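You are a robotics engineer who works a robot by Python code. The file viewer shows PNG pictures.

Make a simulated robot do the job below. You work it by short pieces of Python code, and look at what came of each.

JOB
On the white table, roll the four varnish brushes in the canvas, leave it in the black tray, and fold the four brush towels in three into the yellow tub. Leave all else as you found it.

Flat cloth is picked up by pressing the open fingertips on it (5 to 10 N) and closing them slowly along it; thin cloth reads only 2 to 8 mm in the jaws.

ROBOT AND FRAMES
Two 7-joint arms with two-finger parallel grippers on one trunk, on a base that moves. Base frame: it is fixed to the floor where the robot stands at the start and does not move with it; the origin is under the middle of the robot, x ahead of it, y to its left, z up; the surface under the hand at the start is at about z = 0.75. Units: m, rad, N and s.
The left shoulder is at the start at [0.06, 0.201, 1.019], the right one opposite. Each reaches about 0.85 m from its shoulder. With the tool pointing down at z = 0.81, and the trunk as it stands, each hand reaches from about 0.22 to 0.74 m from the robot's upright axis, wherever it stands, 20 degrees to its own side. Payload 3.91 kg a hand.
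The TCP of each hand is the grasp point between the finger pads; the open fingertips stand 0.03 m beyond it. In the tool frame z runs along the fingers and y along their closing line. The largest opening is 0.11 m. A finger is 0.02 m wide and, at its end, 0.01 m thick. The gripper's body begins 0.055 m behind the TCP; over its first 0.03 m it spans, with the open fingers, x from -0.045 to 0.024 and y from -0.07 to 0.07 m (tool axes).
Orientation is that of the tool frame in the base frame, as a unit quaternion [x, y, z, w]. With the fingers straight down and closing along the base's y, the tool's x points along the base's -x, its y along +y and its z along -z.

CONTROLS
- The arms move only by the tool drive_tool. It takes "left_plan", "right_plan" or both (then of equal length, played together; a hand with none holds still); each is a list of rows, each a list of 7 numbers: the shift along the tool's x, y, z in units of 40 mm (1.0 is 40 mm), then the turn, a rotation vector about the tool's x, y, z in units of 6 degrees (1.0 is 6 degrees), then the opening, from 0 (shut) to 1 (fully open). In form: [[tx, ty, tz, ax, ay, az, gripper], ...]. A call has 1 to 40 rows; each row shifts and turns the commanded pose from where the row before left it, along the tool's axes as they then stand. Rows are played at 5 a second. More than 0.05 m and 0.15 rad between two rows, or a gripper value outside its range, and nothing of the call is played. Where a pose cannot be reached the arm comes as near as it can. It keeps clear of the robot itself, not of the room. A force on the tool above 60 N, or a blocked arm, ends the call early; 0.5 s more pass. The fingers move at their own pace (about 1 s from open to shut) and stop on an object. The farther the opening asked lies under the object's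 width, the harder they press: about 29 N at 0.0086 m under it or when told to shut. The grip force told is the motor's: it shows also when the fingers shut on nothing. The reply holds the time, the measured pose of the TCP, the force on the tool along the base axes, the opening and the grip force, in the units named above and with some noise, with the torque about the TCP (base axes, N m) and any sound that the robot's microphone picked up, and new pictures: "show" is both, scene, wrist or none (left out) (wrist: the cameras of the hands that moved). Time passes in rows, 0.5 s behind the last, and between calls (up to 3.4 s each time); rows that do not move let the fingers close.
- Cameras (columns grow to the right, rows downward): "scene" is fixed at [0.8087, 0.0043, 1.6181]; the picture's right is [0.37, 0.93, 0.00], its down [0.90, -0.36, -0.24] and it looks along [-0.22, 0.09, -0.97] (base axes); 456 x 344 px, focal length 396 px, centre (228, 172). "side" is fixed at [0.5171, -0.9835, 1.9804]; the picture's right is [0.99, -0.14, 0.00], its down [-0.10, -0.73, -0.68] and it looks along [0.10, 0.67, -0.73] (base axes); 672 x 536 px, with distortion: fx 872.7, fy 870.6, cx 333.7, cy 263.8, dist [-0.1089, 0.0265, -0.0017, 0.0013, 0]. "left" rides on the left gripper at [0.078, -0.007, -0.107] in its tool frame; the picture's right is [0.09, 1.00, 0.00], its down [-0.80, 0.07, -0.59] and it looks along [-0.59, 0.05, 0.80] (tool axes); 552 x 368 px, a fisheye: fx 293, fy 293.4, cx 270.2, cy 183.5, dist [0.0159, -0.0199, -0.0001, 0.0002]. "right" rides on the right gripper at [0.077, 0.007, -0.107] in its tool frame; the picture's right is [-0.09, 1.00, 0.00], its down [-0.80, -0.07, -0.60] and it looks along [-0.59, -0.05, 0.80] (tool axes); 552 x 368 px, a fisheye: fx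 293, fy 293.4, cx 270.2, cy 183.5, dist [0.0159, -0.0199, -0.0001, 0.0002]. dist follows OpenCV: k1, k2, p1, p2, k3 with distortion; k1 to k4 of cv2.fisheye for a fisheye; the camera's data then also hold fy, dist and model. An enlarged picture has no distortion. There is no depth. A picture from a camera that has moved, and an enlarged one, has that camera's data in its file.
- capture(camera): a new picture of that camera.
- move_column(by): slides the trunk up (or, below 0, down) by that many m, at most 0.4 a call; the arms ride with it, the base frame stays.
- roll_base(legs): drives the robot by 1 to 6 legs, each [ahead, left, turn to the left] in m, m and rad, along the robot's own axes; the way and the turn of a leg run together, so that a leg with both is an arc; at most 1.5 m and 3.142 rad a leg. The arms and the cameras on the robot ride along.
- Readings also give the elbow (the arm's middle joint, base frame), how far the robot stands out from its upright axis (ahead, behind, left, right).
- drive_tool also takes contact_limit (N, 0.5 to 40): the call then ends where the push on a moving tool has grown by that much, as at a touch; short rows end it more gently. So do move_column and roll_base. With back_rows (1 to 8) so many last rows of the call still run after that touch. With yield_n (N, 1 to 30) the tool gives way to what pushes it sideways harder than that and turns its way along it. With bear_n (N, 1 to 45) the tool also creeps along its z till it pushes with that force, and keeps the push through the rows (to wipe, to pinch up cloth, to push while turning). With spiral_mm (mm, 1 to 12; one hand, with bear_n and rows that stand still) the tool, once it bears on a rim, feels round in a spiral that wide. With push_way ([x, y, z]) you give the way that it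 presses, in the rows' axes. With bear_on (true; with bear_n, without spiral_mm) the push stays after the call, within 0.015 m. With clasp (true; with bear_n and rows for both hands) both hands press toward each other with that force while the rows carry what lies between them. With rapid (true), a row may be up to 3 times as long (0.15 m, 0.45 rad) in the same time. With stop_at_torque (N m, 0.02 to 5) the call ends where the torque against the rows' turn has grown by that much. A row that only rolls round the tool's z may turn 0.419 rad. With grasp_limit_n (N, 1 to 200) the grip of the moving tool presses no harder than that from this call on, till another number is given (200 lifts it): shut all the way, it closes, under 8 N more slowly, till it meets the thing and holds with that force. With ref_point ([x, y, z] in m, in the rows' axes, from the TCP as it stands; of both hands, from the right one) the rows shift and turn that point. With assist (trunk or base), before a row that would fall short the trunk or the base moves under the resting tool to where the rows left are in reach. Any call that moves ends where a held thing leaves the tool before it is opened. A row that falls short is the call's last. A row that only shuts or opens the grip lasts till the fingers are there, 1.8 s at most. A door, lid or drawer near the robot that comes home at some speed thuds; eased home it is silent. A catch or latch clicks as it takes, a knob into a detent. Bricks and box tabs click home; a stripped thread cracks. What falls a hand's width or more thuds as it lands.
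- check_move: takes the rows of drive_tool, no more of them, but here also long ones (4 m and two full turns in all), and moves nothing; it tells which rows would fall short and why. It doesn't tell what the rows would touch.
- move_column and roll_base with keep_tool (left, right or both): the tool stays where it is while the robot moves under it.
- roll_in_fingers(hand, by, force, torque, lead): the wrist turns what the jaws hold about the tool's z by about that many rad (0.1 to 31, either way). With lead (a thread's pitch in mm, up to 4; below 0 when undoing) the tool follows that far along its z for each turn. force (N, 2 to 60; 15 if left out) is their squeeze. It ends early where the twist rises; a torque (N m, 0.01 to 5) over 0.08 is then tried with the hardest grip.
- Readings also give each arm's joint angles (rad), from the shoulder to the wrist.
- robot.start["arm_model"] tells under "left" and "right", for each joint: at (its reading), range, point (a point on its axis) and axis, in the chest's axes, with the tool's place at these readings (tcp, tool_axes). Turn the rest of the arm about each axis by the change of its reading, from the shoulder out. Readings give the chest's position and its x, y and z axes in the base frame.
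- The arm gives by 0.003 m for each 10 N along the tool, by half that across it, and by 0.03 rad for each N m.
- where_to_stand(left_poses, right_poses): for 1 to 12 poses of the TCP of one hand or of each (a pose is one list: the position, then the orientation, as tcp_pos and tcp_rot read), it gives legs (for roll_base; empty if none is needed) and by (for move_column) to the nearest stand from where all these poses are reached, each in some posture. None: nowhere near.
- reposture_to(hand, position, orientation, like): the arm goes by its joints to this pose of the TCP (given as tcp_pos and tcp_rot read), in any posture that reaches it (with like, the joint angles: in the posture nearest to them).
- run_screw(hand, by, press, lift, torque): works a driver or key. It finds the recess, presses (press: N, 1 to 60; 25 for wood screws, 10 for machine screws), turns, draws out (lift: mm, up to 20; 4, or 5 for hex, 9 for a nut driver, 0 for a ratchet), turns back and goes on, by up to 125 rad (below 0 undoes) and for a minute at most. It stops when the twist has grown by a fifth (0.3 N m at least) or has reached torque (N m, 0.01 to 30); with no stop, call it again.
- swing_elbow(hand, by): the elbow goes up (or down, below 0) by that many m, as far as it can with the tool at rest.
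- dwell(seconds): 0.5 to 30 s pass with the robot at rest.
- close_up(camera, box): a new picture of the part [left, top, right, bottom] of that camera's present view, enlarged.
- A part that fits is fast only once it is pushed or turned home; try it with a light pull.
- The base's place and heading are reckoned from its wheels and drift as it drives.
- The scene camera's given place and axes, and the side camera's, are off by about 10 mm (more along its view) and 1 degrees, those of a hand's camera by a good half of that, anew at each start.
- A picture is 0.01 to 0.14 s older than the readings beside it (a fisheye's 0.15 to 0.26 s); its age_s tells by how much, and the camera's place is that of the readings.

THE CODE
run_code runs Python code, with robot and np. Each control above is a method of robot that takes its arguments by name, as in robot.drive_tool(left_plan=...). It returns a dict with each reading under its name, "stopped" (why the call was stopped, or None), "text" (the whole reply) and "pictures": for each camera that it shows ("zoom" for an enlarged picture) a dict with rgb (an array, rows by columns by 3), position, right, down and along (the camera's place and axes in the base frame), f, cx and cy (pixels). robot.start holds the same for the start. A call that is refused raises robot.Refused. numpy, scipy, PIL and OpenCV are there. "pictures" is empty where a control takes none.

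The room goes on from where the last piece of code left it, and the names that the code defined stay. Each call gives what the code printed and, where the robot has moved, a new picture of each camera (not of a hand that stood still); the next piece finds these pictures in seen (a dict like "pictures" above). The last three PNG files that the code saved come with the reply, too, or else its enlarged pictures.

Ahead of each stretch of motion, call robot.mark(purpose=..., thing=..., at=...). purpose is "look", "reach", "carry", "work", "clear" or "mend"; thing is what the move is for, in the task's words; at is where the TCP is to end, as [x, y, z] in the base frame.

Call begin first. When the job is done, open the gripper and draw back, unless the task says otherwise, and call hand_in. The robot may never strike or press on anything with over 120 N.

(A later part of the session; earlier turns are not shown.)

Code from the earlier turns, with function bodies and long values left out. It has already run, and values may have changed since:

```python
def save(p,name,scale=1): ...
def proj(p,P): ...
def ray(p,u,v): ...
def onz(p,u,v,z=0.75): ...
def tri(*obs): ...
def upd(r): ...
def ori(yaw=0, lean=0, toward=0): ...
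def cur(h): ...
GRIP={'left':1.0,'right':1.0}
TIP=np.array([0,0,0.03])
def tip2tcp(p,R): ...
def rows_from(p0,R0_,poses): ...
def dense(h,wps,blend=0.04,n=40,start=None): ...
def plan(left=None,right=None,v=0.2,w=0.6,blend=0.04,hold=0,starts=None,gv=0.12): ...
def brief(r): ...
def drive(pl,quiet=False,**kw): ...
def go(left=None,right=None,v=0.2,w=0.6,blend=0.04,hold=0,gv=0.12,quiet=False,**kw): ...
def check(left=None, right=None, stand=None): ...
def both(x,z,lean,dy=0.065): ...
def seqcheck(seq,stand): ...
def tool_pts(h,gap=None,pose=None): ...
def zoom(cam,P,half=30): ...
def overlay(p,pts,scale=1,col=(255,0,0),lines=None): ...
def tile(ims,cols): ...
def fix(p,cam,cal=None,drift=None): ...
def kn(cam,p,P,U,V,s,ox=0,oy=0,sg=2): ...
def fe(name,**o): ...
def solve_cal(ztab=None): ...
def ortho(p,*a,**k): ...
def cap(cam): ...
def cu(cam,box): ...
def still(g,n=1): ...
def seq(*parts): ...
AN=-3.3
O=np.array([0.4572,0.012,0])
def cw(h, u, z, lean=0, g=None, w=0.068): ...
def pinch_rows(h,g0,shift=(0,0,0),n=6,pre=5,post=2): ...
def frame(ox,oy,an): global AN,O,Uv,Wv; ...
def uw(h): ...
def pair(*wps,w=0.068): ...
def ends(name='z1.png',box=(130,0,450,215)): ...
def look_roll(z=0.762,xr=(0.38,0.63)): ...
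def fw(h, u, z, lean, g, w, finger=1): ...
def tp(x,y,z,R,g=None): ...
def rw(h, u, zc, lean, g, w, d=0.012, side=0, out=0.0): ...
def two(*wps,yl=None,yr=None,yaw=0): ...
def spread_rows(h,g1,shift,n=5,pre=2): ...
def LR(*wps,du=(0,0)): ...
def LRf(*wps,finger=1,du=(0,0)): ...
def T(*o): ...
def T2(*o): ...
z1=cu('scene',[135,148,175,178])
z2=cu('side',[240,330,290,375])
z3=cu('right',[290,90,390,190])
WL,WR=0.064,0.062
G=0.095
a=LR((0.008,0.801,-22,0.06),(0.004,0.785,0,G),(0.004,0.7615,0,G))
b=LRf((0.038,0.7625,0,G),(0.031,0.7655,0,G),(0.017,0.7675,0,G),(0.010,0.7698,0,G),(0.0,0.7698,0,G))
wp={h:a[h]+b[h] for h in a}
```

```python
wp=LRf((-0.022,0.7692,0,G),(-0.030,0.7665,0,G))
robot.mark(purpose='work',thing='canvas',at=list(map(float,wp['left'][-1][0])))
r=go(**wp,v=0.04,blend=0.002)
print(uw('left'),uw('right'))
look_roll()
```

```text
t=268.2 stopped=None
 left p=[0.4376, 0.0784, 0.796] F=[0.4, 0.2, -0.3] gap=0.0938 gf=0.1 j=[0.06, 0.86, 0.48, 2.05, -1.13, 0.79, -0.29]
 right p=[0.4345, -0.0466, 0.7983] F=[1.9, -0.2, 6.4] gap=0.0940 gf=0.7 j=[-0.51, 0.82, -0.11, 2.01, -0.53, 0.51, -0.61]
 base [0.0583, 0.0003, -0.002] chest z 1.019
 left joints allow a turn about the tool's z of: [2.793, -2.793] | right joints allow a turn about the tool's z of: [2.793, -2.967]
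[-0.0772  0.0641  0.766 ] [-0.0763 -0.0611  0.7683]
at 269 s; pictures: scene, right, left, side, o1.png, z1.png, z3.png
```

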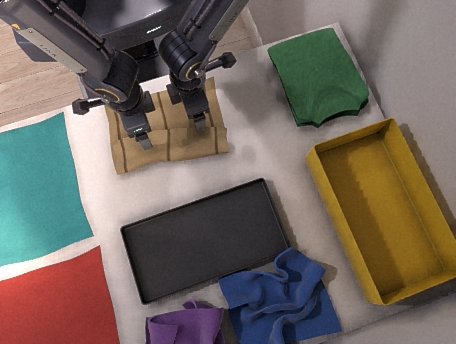

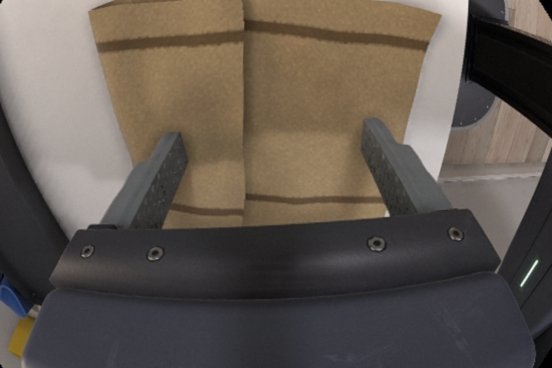

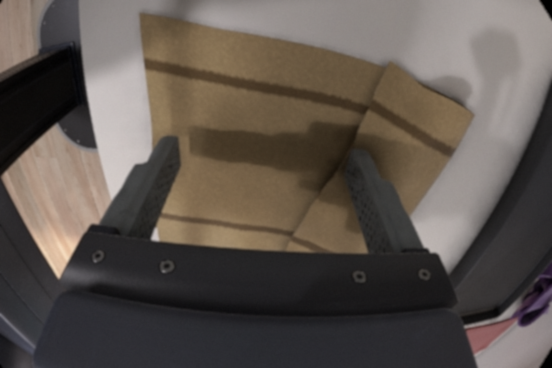

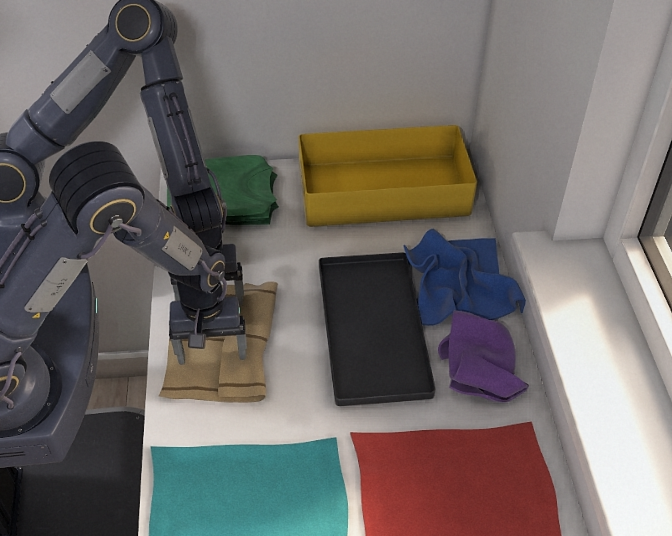

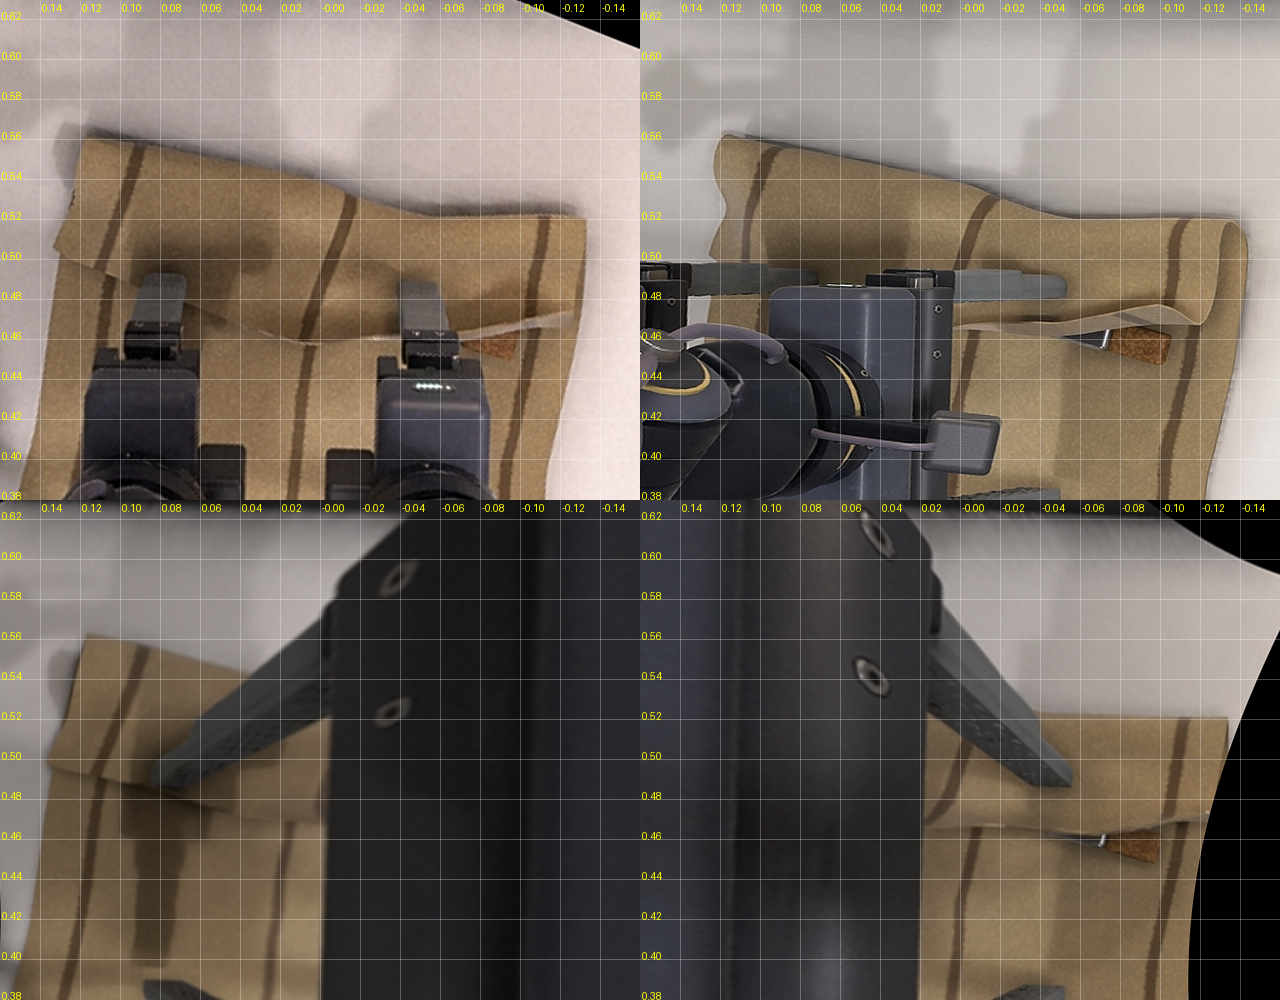

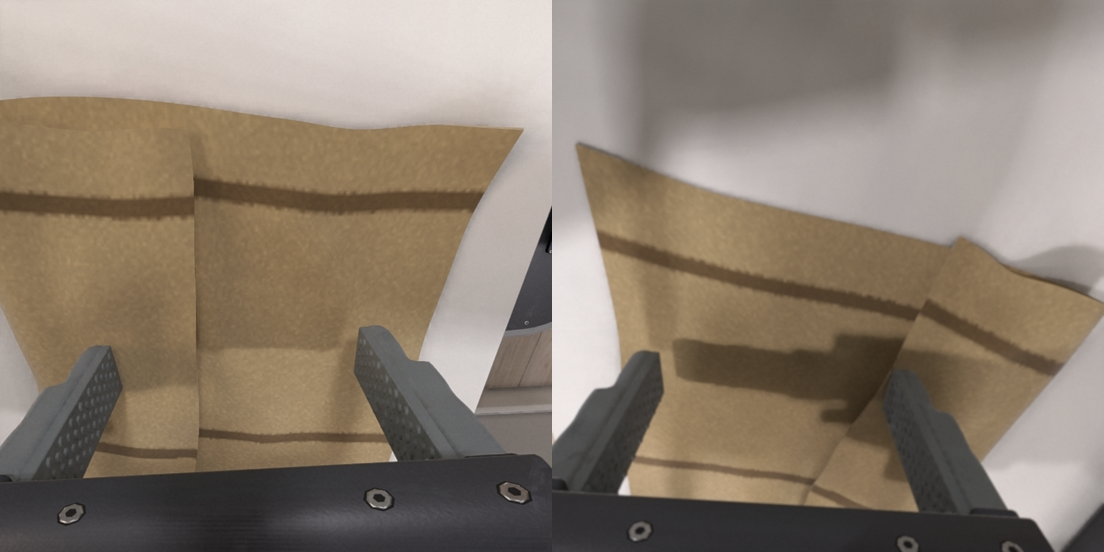

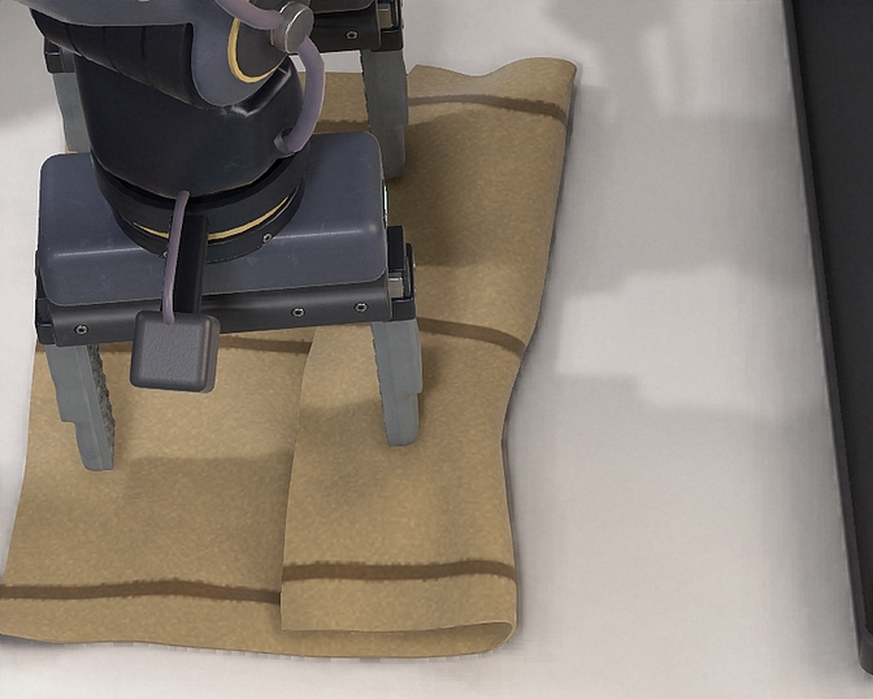

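```python
zs=cu('scene',[85,55,265,205]);zd=cu('side',[150,255,330,425])
tile([ortho(q,(0.30,0.60),(-0.16,0.18),z=0.753,res=0.0005,grid=0.02) for q in(zs,zd,cap('left'),cap('right'))],2).save('o1.png')
save(cu('side',[205,355,285,410]),'a.png',1.3)
```

```text
at 269 s; pictures: o1.png, a.png
```

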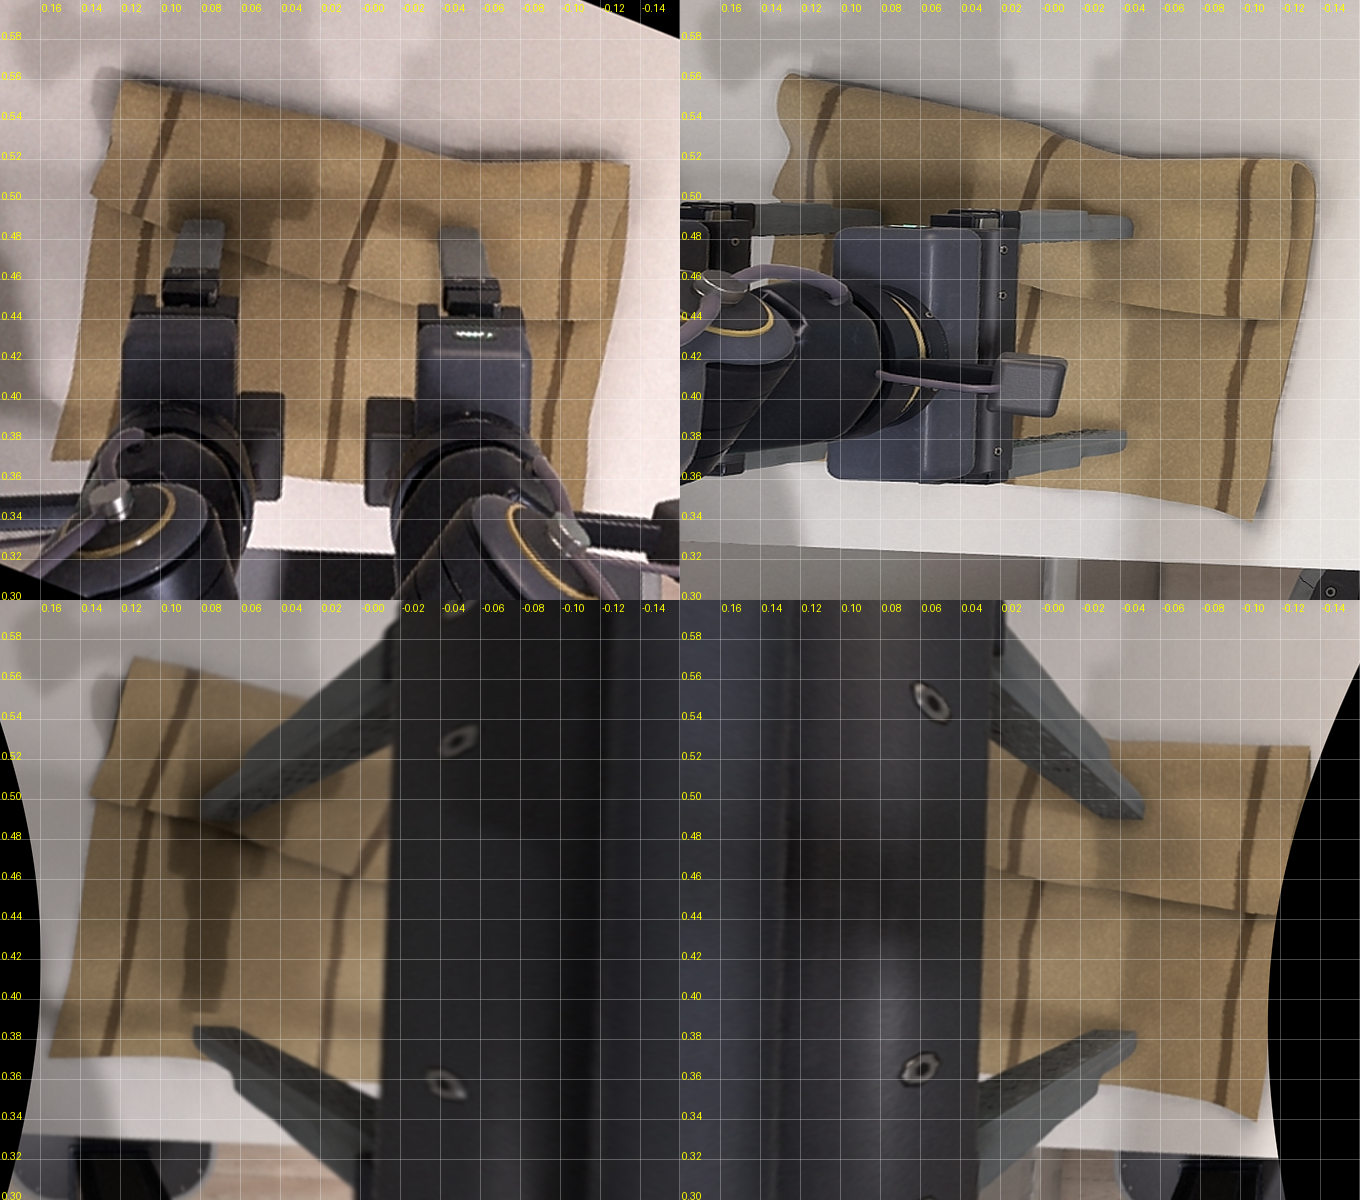

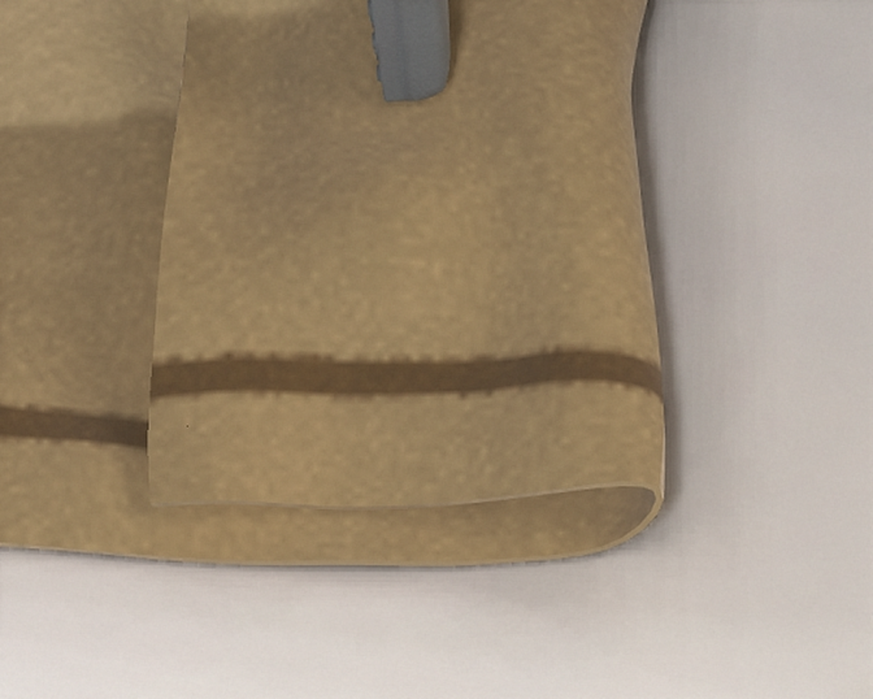

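```python
g0=0.036
RL=ori(-90-5);RR_=ori(90-9)
pL,_=cur('left');pR,_=cur('right')
eL=np.array([0.369,0.096]);eR=np.array([0.352,-0.045])
dL=np.array([np.cos(np.radians(-5)),np.sin(np.radians(-5))]);dR=np.array([np.cos(np.radians(-9)),np.sin(np.radians(-9))])
cL=eL+dL*(0.008+g0/2);cR=eR+dR*(0.008+g0/2)
wp=dict(left=[(pL+[0,0,0.014],cur('left')[1],0.094),tp(cL[0]+0.008,cL[1],0.780,RL,g0+0.01),tp(*cL,0.7545,RL,g0)],
        right=[(pR+[0,0,0.014],cur('right')[1],0.094),tp(cR[0]+0.008,cR[1],0.780,RR_,g0+0.01),tp(*cR,0.756,RR_,g0)])
print(check(**wp))
robot.mark(purpose='reach',thing='canvas',at=list(map(float,wp['left'][-1][0])))
r=go(**wp,v=[0.08,0.12,0.06],blend=0.008,gv=0.08)
zs=cu('scene',[85,55,265,205]);zd=cu('side',[150,255,330,425])
tile([ortho(q,(0.30,0.60),(-0.16,0.18),z=0.753,res=0.0005,grid=0.02) for q in(zs,zd,cap('left'),cap('right'))],2).save('o1.png')
ends()
```

```text
every row is in reach
t=271.7 stopped=None
 left p=[0.3948, 0.0943, 0.785] F=[0.1, -0.1, 0.3] gap=0.0350 gf=0.1 j=[0.08, 0.83, 0.46, 2.2, -1.24, 0.72, -0.22]
 right p=[0.3763, -0.0491, 0.7847] F=[0.0, 0.1, 0.2] gap=0.0356 gf=0.1 j=[-0.64, 0.83, -0.18, 2.18, -0.51, 0.36, -0.41]
 base [0.0583, 0.0004, -0.002] chest z 1.018
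 left joints allow a turn about the tool's z of: [2.793, -5.236] | right joints allow a turn about the tool's z of: [4.887, -3.142]
at 272 s; pictures: scene, right, left, side, o1.png, z1.png
```

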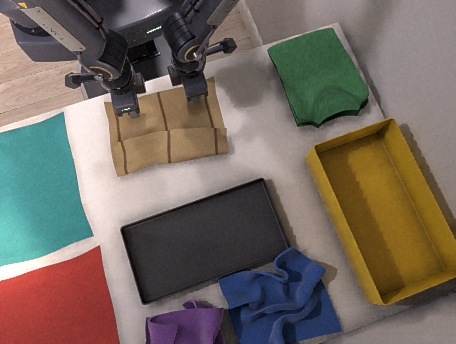

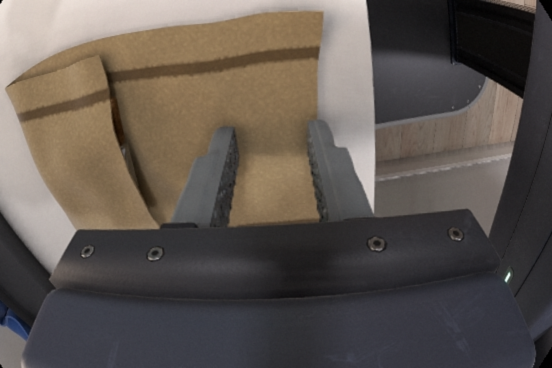

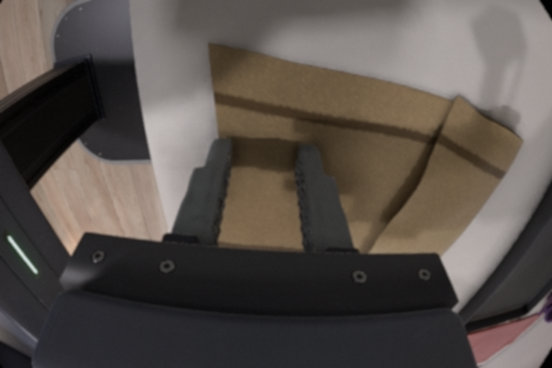

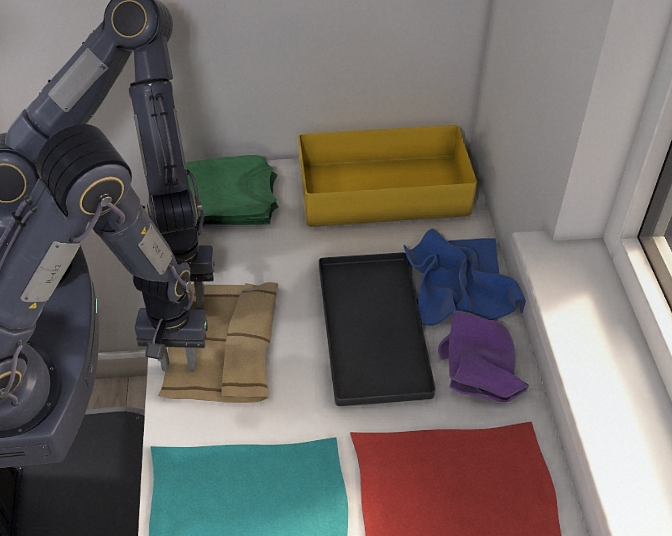

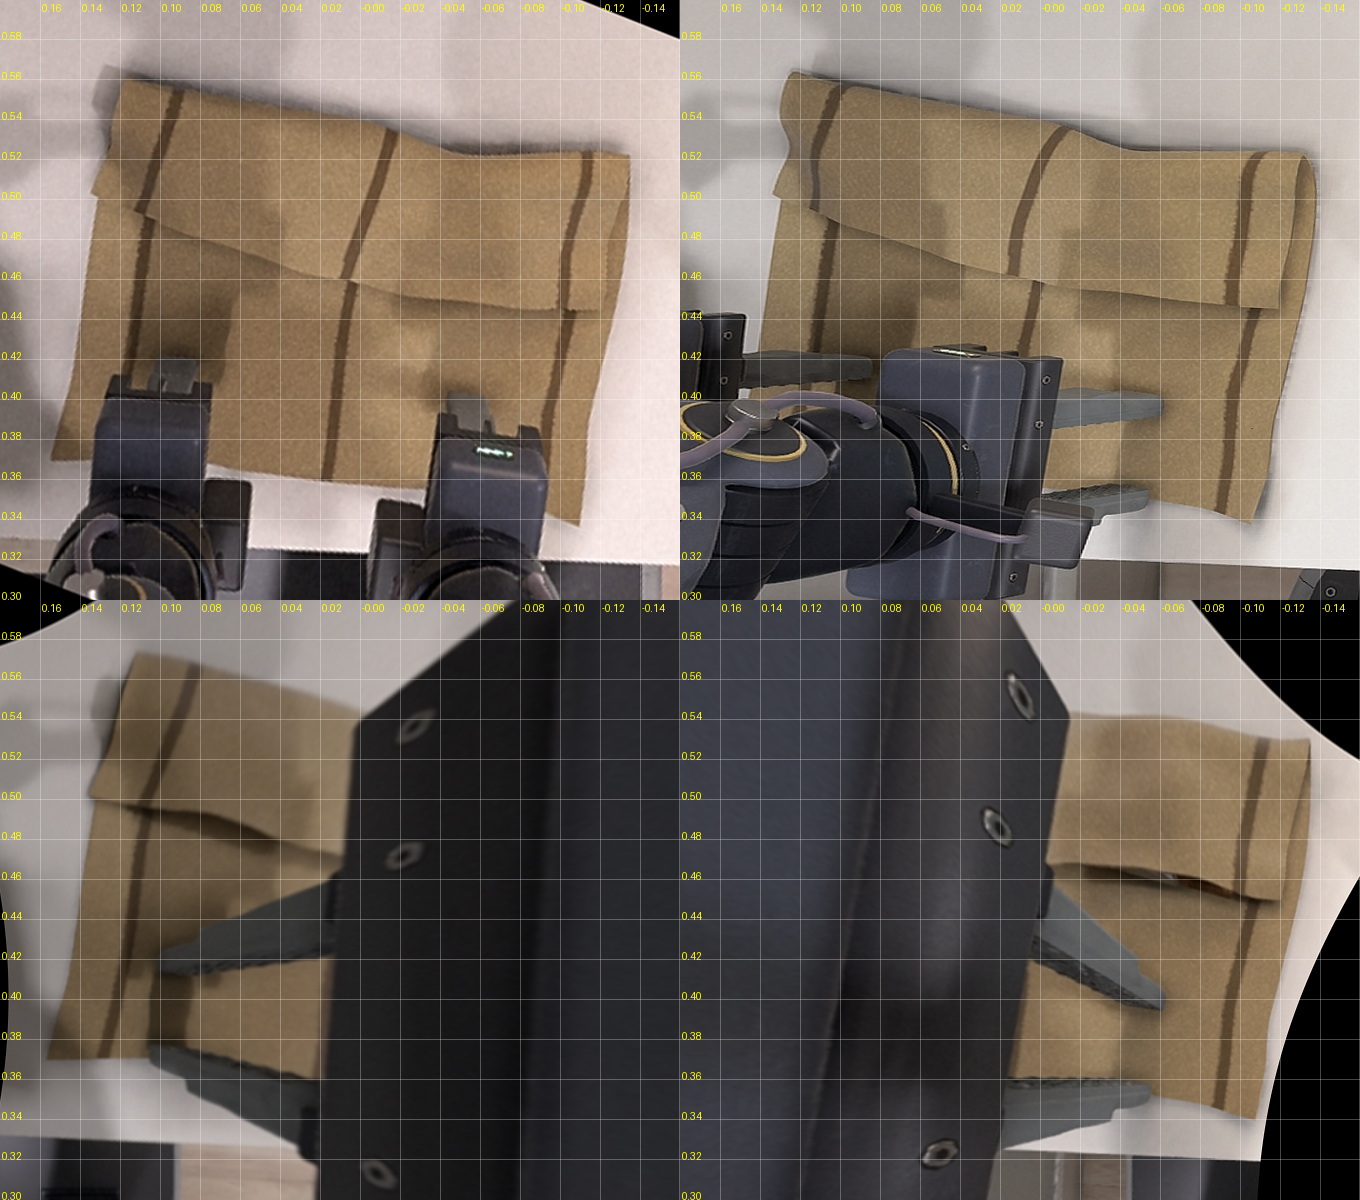

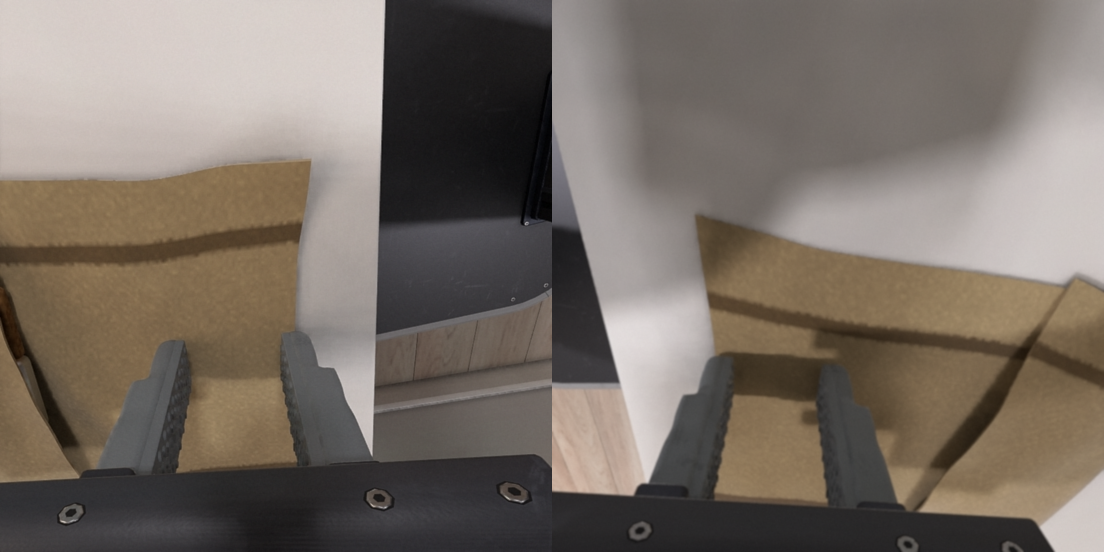

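```python
def pinch2(hs,g0,shifts,nudge=None,n=6,pre=4,post=1):
    out={}
    for h in hs:
        p,R=cur(h);rows=pinch_rows(h,g0,shifts[h],n=n,pre=pre,post=post)
        nd=np.zeros(3) if not nudge or h not in nudge else np.array(nudge[h],float)
        nd=nd+[0,0,min(0,0.7527-(p+R.apply(TIP))[2])]
        t=R.inv().apply(nd)/0.04;rows[0][:3]=[float(x) for x in t]
        out[h+'_plan']=rows
    return out
robot.mark(purpose='work',thing='canvas',at=[0.413,0.093,0.782])
pl=pinch2(('left','right'),g0,dict(left=np.r_[dL*0.018,0],right=np.r_[dR*0.018,0]),nudge=dict(left=np.r_[dL*0.002,0],right=np.r_[dR*0.002,0]))
r=drive(pl,bear_n=7.5)
print(r['text'][:600])
ends()
```

```text
t=274.3 stopped=None
 left p=[0.4144, 0.0918, 0.7816] F=[-2.2, 0.2, 8.0] gap=0.0022 gf=28.8 j=[0.09, 0.86, 0.46, 2.12, -1.2, 0.74, -0.3]
 right p=[0.3962, -0.0525, 0.7815] F=[-1.2, 0.8, 8.2] gap=0.0024 gf=16.4 j=[-0.57, 0.84, -0.16, 2.13, -0.51, 0.39, -0.46]
 base [0.0583, 0.0004, -0.002] chest z 1.018
 left joints allow a turn about the tool's z of: [2.793, -5.236] | right joints allow a turn about the tool's z of: [5.061, -3.142]
time_s: 274.3
left_tcp_pos: [0.4144, 0.0918, 0.7816]
left_tcp_rot: [0.737, 0.676, -0.006, -0.003]
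left_contact_force: [-2.2, 0.2, 8.0]
left_ft_torque: [-0.01, 0.03, 0.02]
left_finger_gap: 0.0022
left_finger_force: 28.8
left_joint angles: [0.093, 0.862, 0.464, 2.124, -1.197, 0.74, -0.295]
left_elbow: [0.375, 0.299, 1.217]
right_tcp_pos: [0.3962, -0.0525, 0.7815]
right_tcp_rot: [-0.65, 0.76, 0.006, -0.004]
right_contact_force: [-1.2, 0.8, 8.2]
right_ft_torque: [0.03, 0.04, 0.0]
right_finger_gap: 0.0024
right_finger_force: 16.4
right_joint angles: [-0.567, 0.843, -0.157, 2.128, -0.513, 0.389, -0.
at 274 s; pictures: scene, right, left, side, z1.png
```

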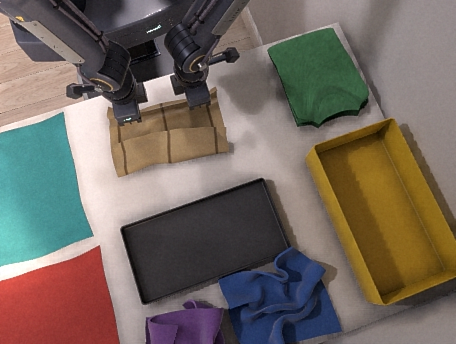

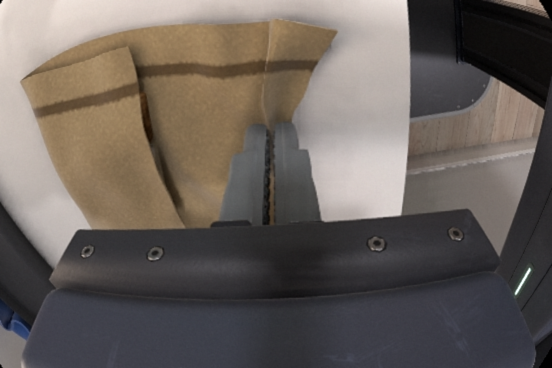

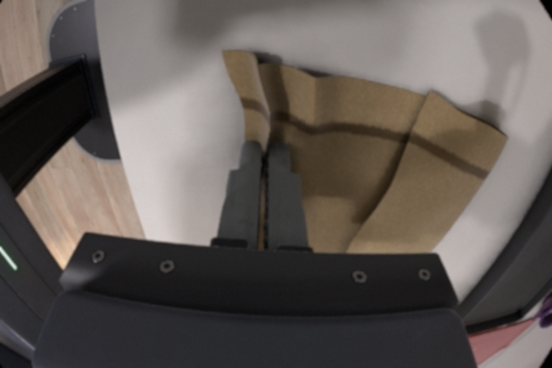

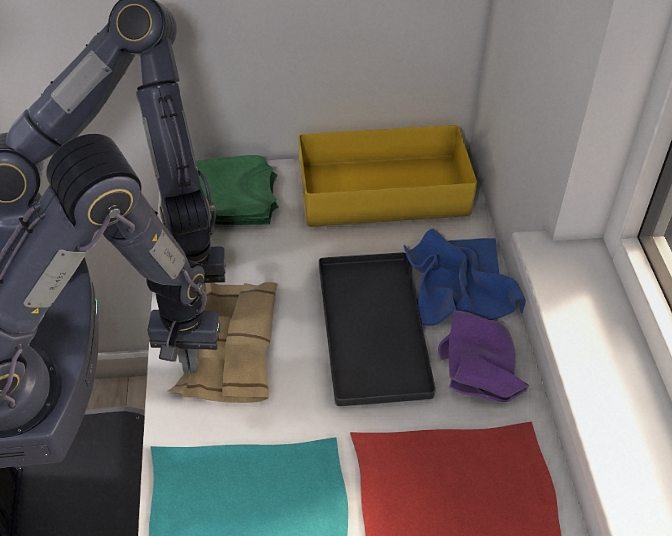

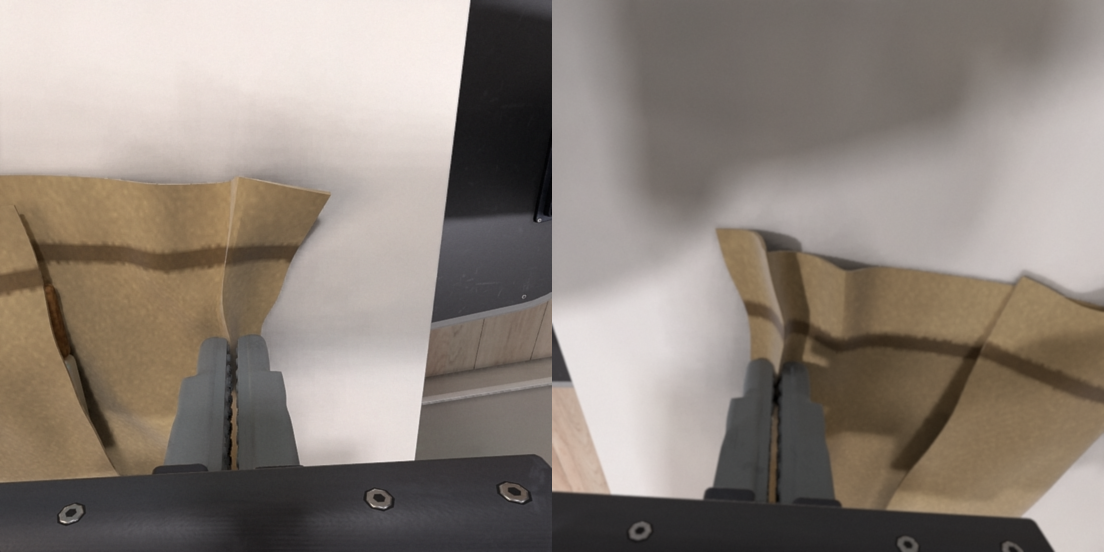

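```python
frame(0.499,-0.001,-12)
print(uw('left'),uw('right'))
WL,WR=uw('left')[1],-uw('right')[1]
GRIP['left']=GRIP['right']=0
wp=dict(left=[cw('left',*w,0,WL) for w in((-0.097,0.768,0),(-0.075,0.795,10),(-0.04,0.803,28),(-0.008,0.786,45))],
        right=[cw('right',*w,0,WR) for w in((-0.086,0.768,0),(-0.068,0.792,10),(-0.04,0.800,28),(-0.014,0.786,45))])
print(check(**wp))
robot.mark(purpose='work',thing='canvas',at=list(map(float,wp['left'][-1][0])))
r=go(**wp,v=0.08,w=0.5,blend=0.015)
print(uw('left'),uw('right'))
look_roll(xr=(0.36,0.61))
```

```text
[-0.1024  0.073   0.7516] [-0.0903 -0.0717  0.7515]
every row is in reach
t=277.1 stopped=None
 left p=[0.5275, 0.0674, 0.8061] F=[-0.1, -1.6, -0.3] gap=0.0024 gf=29.0 j=[-0.01, 1.37, 0.52, 0.98, -0.62, 1.84, -1.1]
 right p=[0.4909, -0.0736, 0.8053] F=[0.0, 0.5, 0.5] gap=0.0024 gf=16.7 j=[-0.06, 1.16, 0.13, 1.27, -0.11, 1.5, -1.0]
 base [0.0583, 0.0003, -0.002] chest z 1.018
 left joints allow a turn about the tool's z of: [1.92, -4.887] | right joints allow a turn about the tool's z of: [4.712, -2.618]
[-0.0075  0.0729  0.7848] [-0.0141 -0.0727  0.7841]
at 277 s; pictures: scene, right, left, side, o1.png, z1.png, z3.png
```

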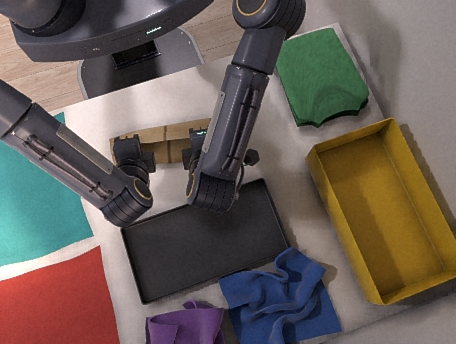

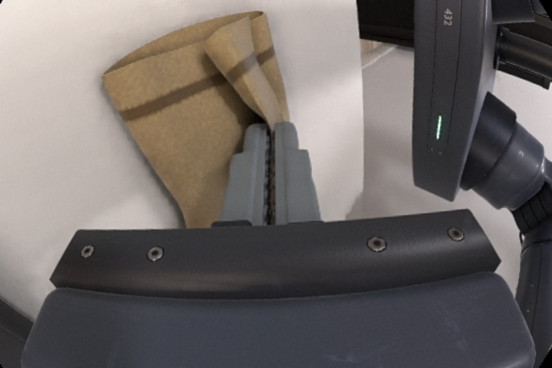

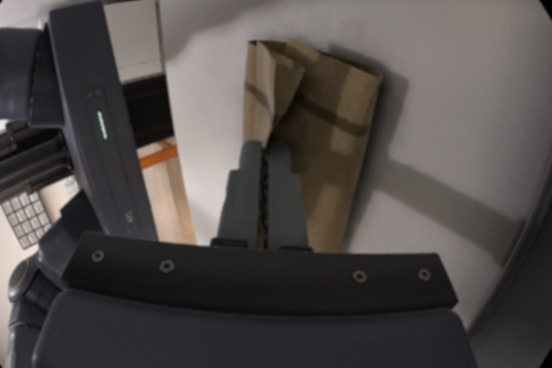

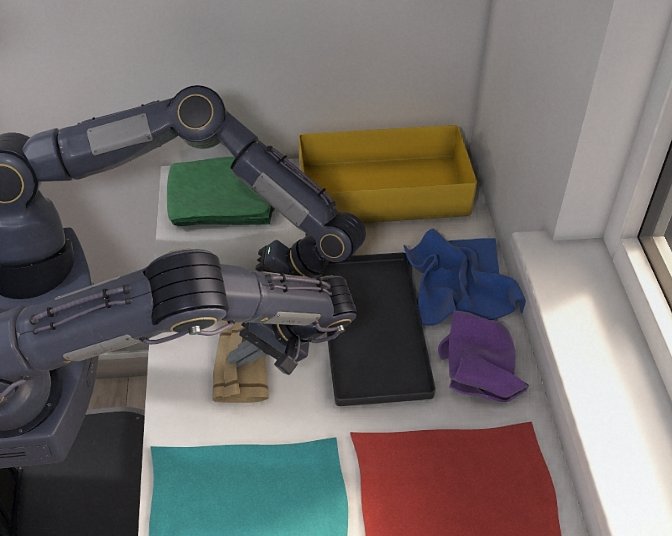

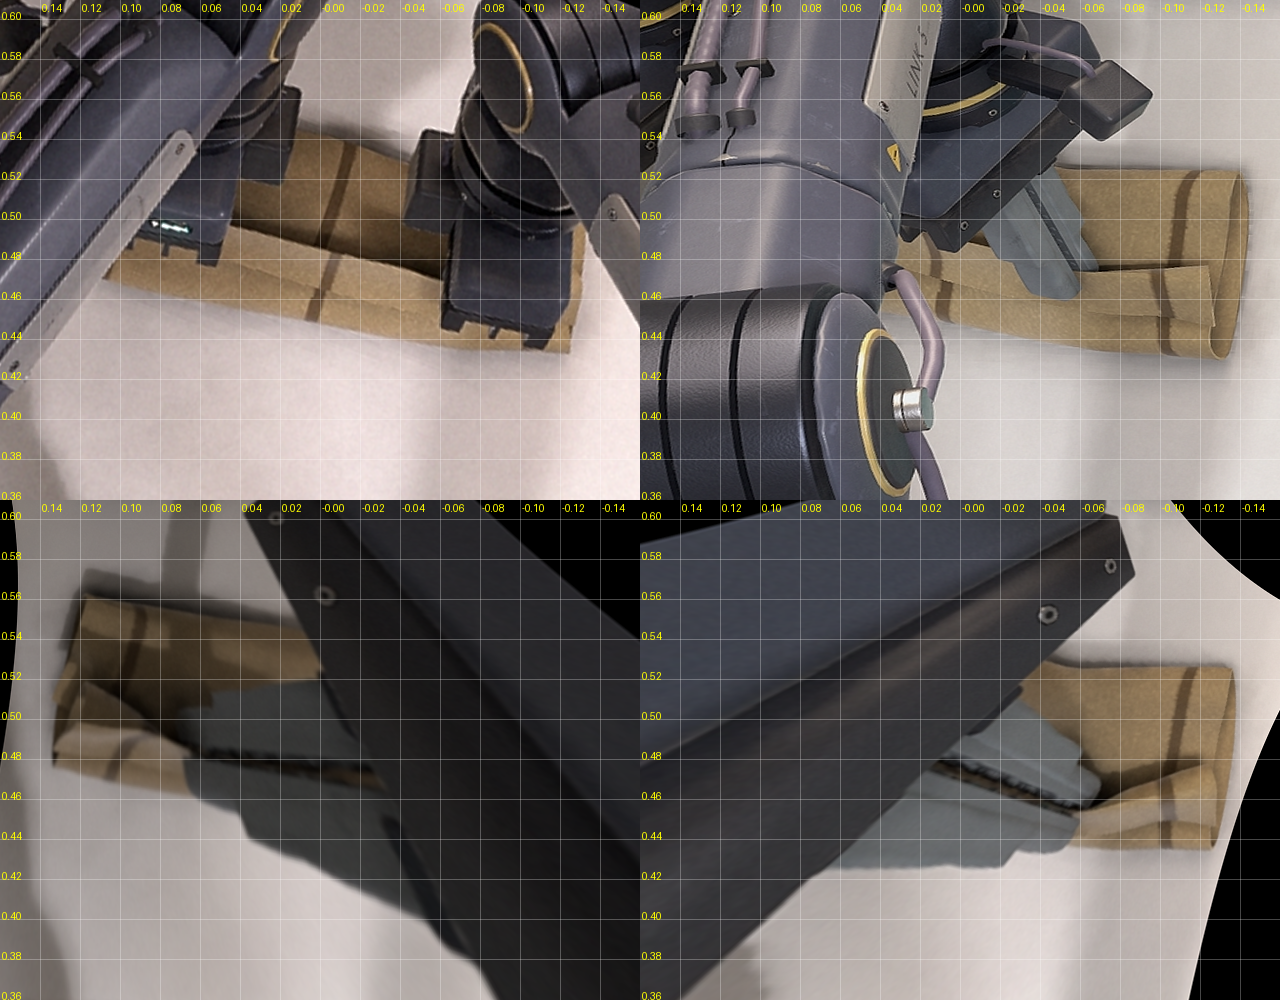

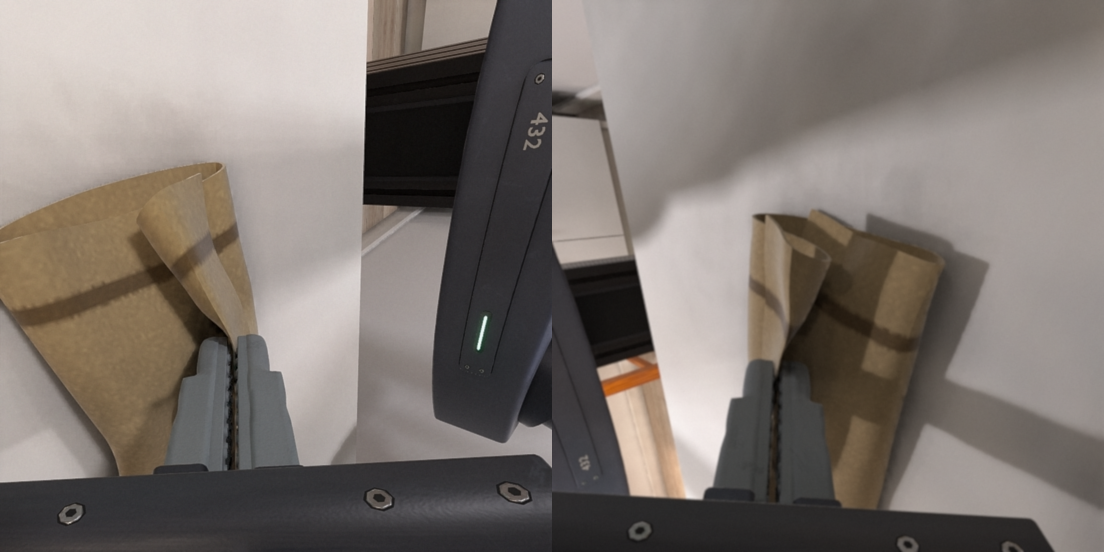

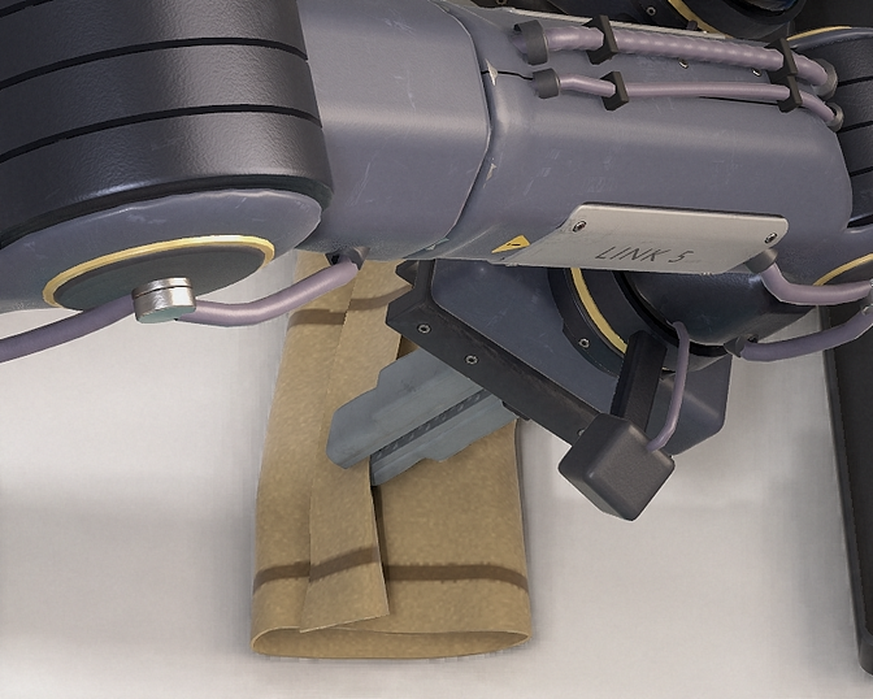

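```python
robot.mark(purpose='work',thing='canvas',at=list(map(float,cur('left')[0])))
r=drive({'left_plan':still(0.0125,1),'right_plan':still(0.0125,1)})
save(cu('right',[200,20,340,200]),'a.png',1.4);save(cu('left',[200,20,340,200]),'b.png',1.4);save(cu('side',[200,320,290,410]),'c.png',1.3)
```

```text
t=277.8 stopped=None
 left p=[0.5274, 0.0672, 0.8057] F=[0.3, -0.5, -0.1] gap=0.0124 gf=0.0 j=[-0.01, 1.37, 0.52, 0.98, -0.62, 1.84, -1.1]
 right p=[0.4905, -0.074, 0.8054] F=[0.0, 0.0, 0.6] gap=0.0124 gf=0.1 j=[-0.06, 1.15, 0.13, 1.27, -0.12, 1.5, -1.0]
 base [0.0583, 0.0003, -0.002] chest z 1.018
 left joints allow a turn about the tool's z of: [1.92, -4.887] | right joints allow a turn about the tool's z of: [4.712, -2.618]
at 278 s; pictures: scene, right, left, side, a.png, b.png, c.png
```

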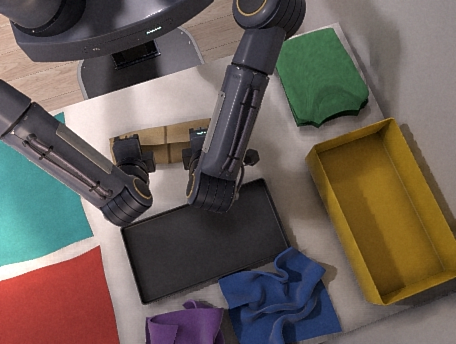

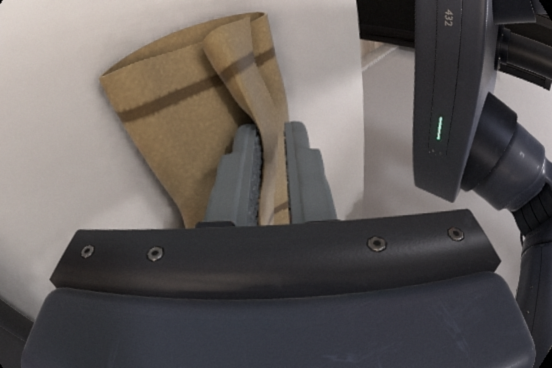

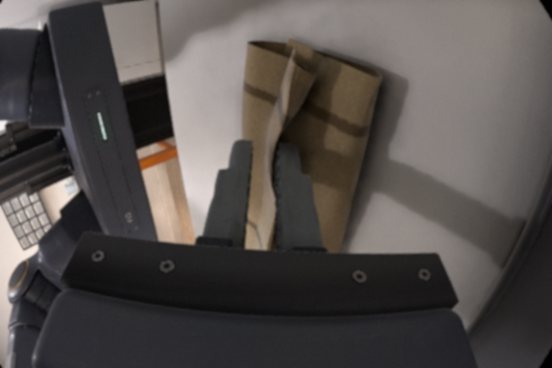

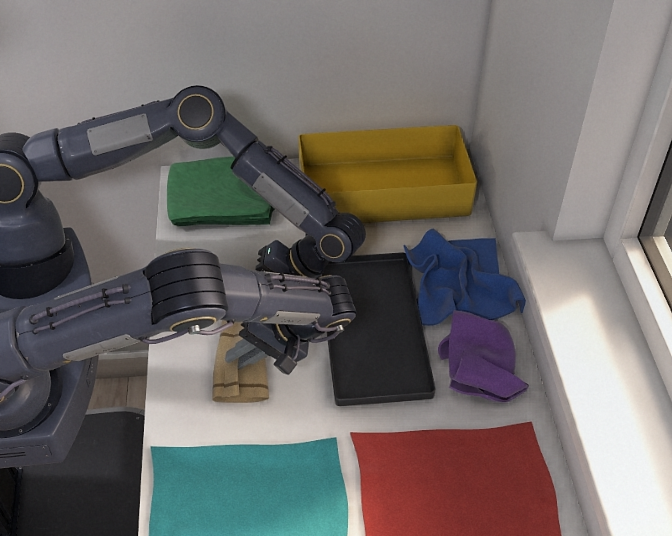

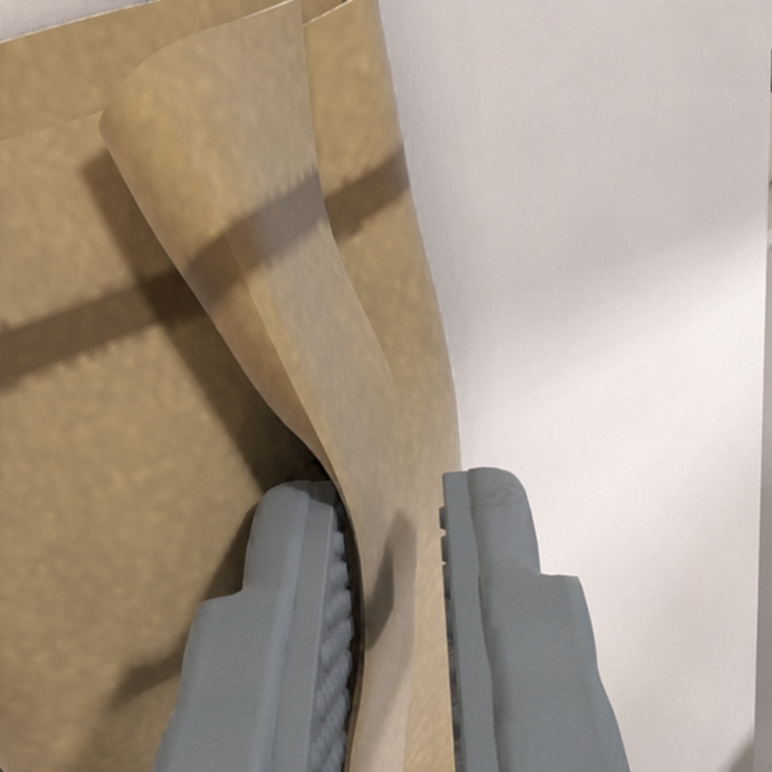

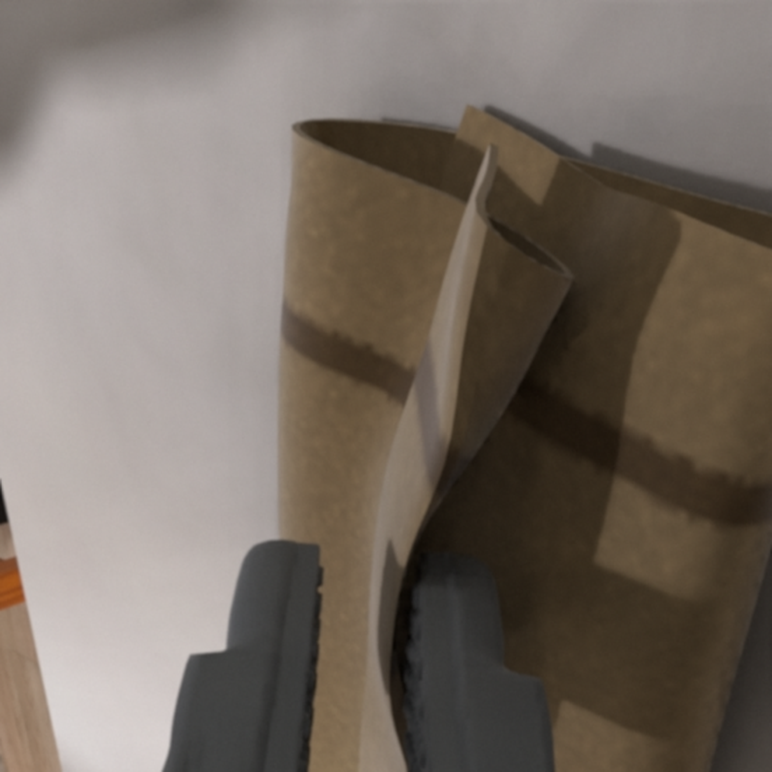

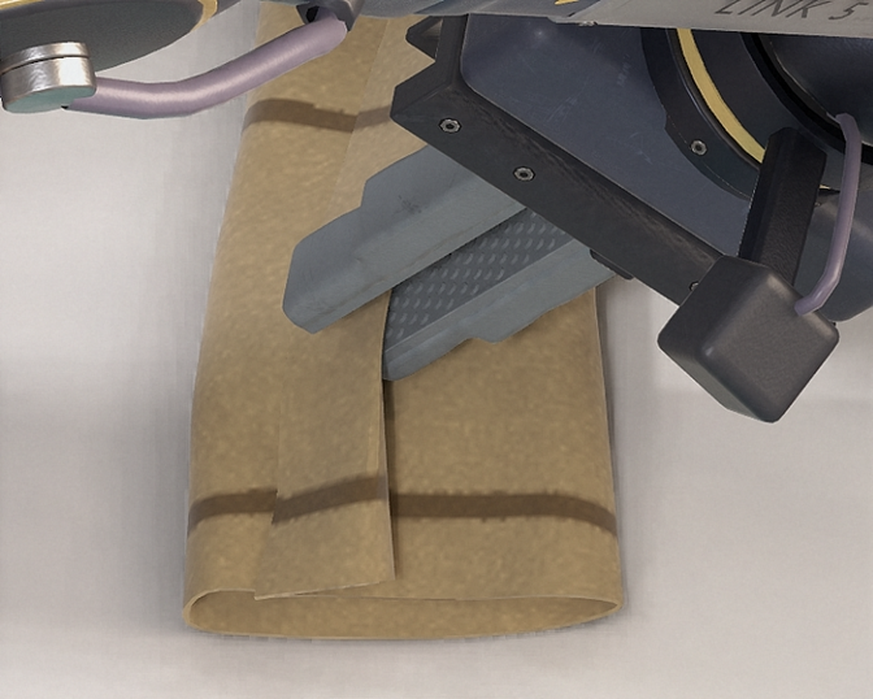

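```python
WL,WR=0.068,0.068
wp=LRf((-0.003,0.783,22,0.022),(0.030,0.785,0,0.085),du=(0.003,-0.003))
print(check(**wp))
robot.mark(purpose='work',thing='canvas',at=list(map(float,wp['left'][-1][0])))
r=go(**wp,v=0.1,w=0.6,blend=0.005,gv=0.1)
print(uw('left'),uw('right'))
look_roll(z=0.768,xr=(0.38,0.61))
```

```text
every row is in reach
t=280.0 stopped=None
 left p=[0.5043, 0.0681, 0.8155] F=[0.0, 0.0, 0.1] gap=0.0850 gf=0.1 j=[0.08, 0.91, 0.53, 1.8, -1.0, 0.94, -0.69]
 right p=[0.4702, -0.0637, 0.8145] F=[0.0, 0.0, 0.0] gap=0.0850 gf=0.1 j=[-0.42, 0.79, -0.08, 1.92, -0.47, 0.61, -0.59]
 base [0.0583, 0.0003, -0.002] chest z 1.018
 left joints allow a turn about the tool's z of: [2.443, -5.236] | right joints allow a turn about the tool's z of: [4.887, -2.967]
[-0.0092  0.0685  0.7855] [-0.0152 -0.0672  0.7845]
at 280 s; pictures: scene, right, left, side, o1.png, z1.png, z3.png
```

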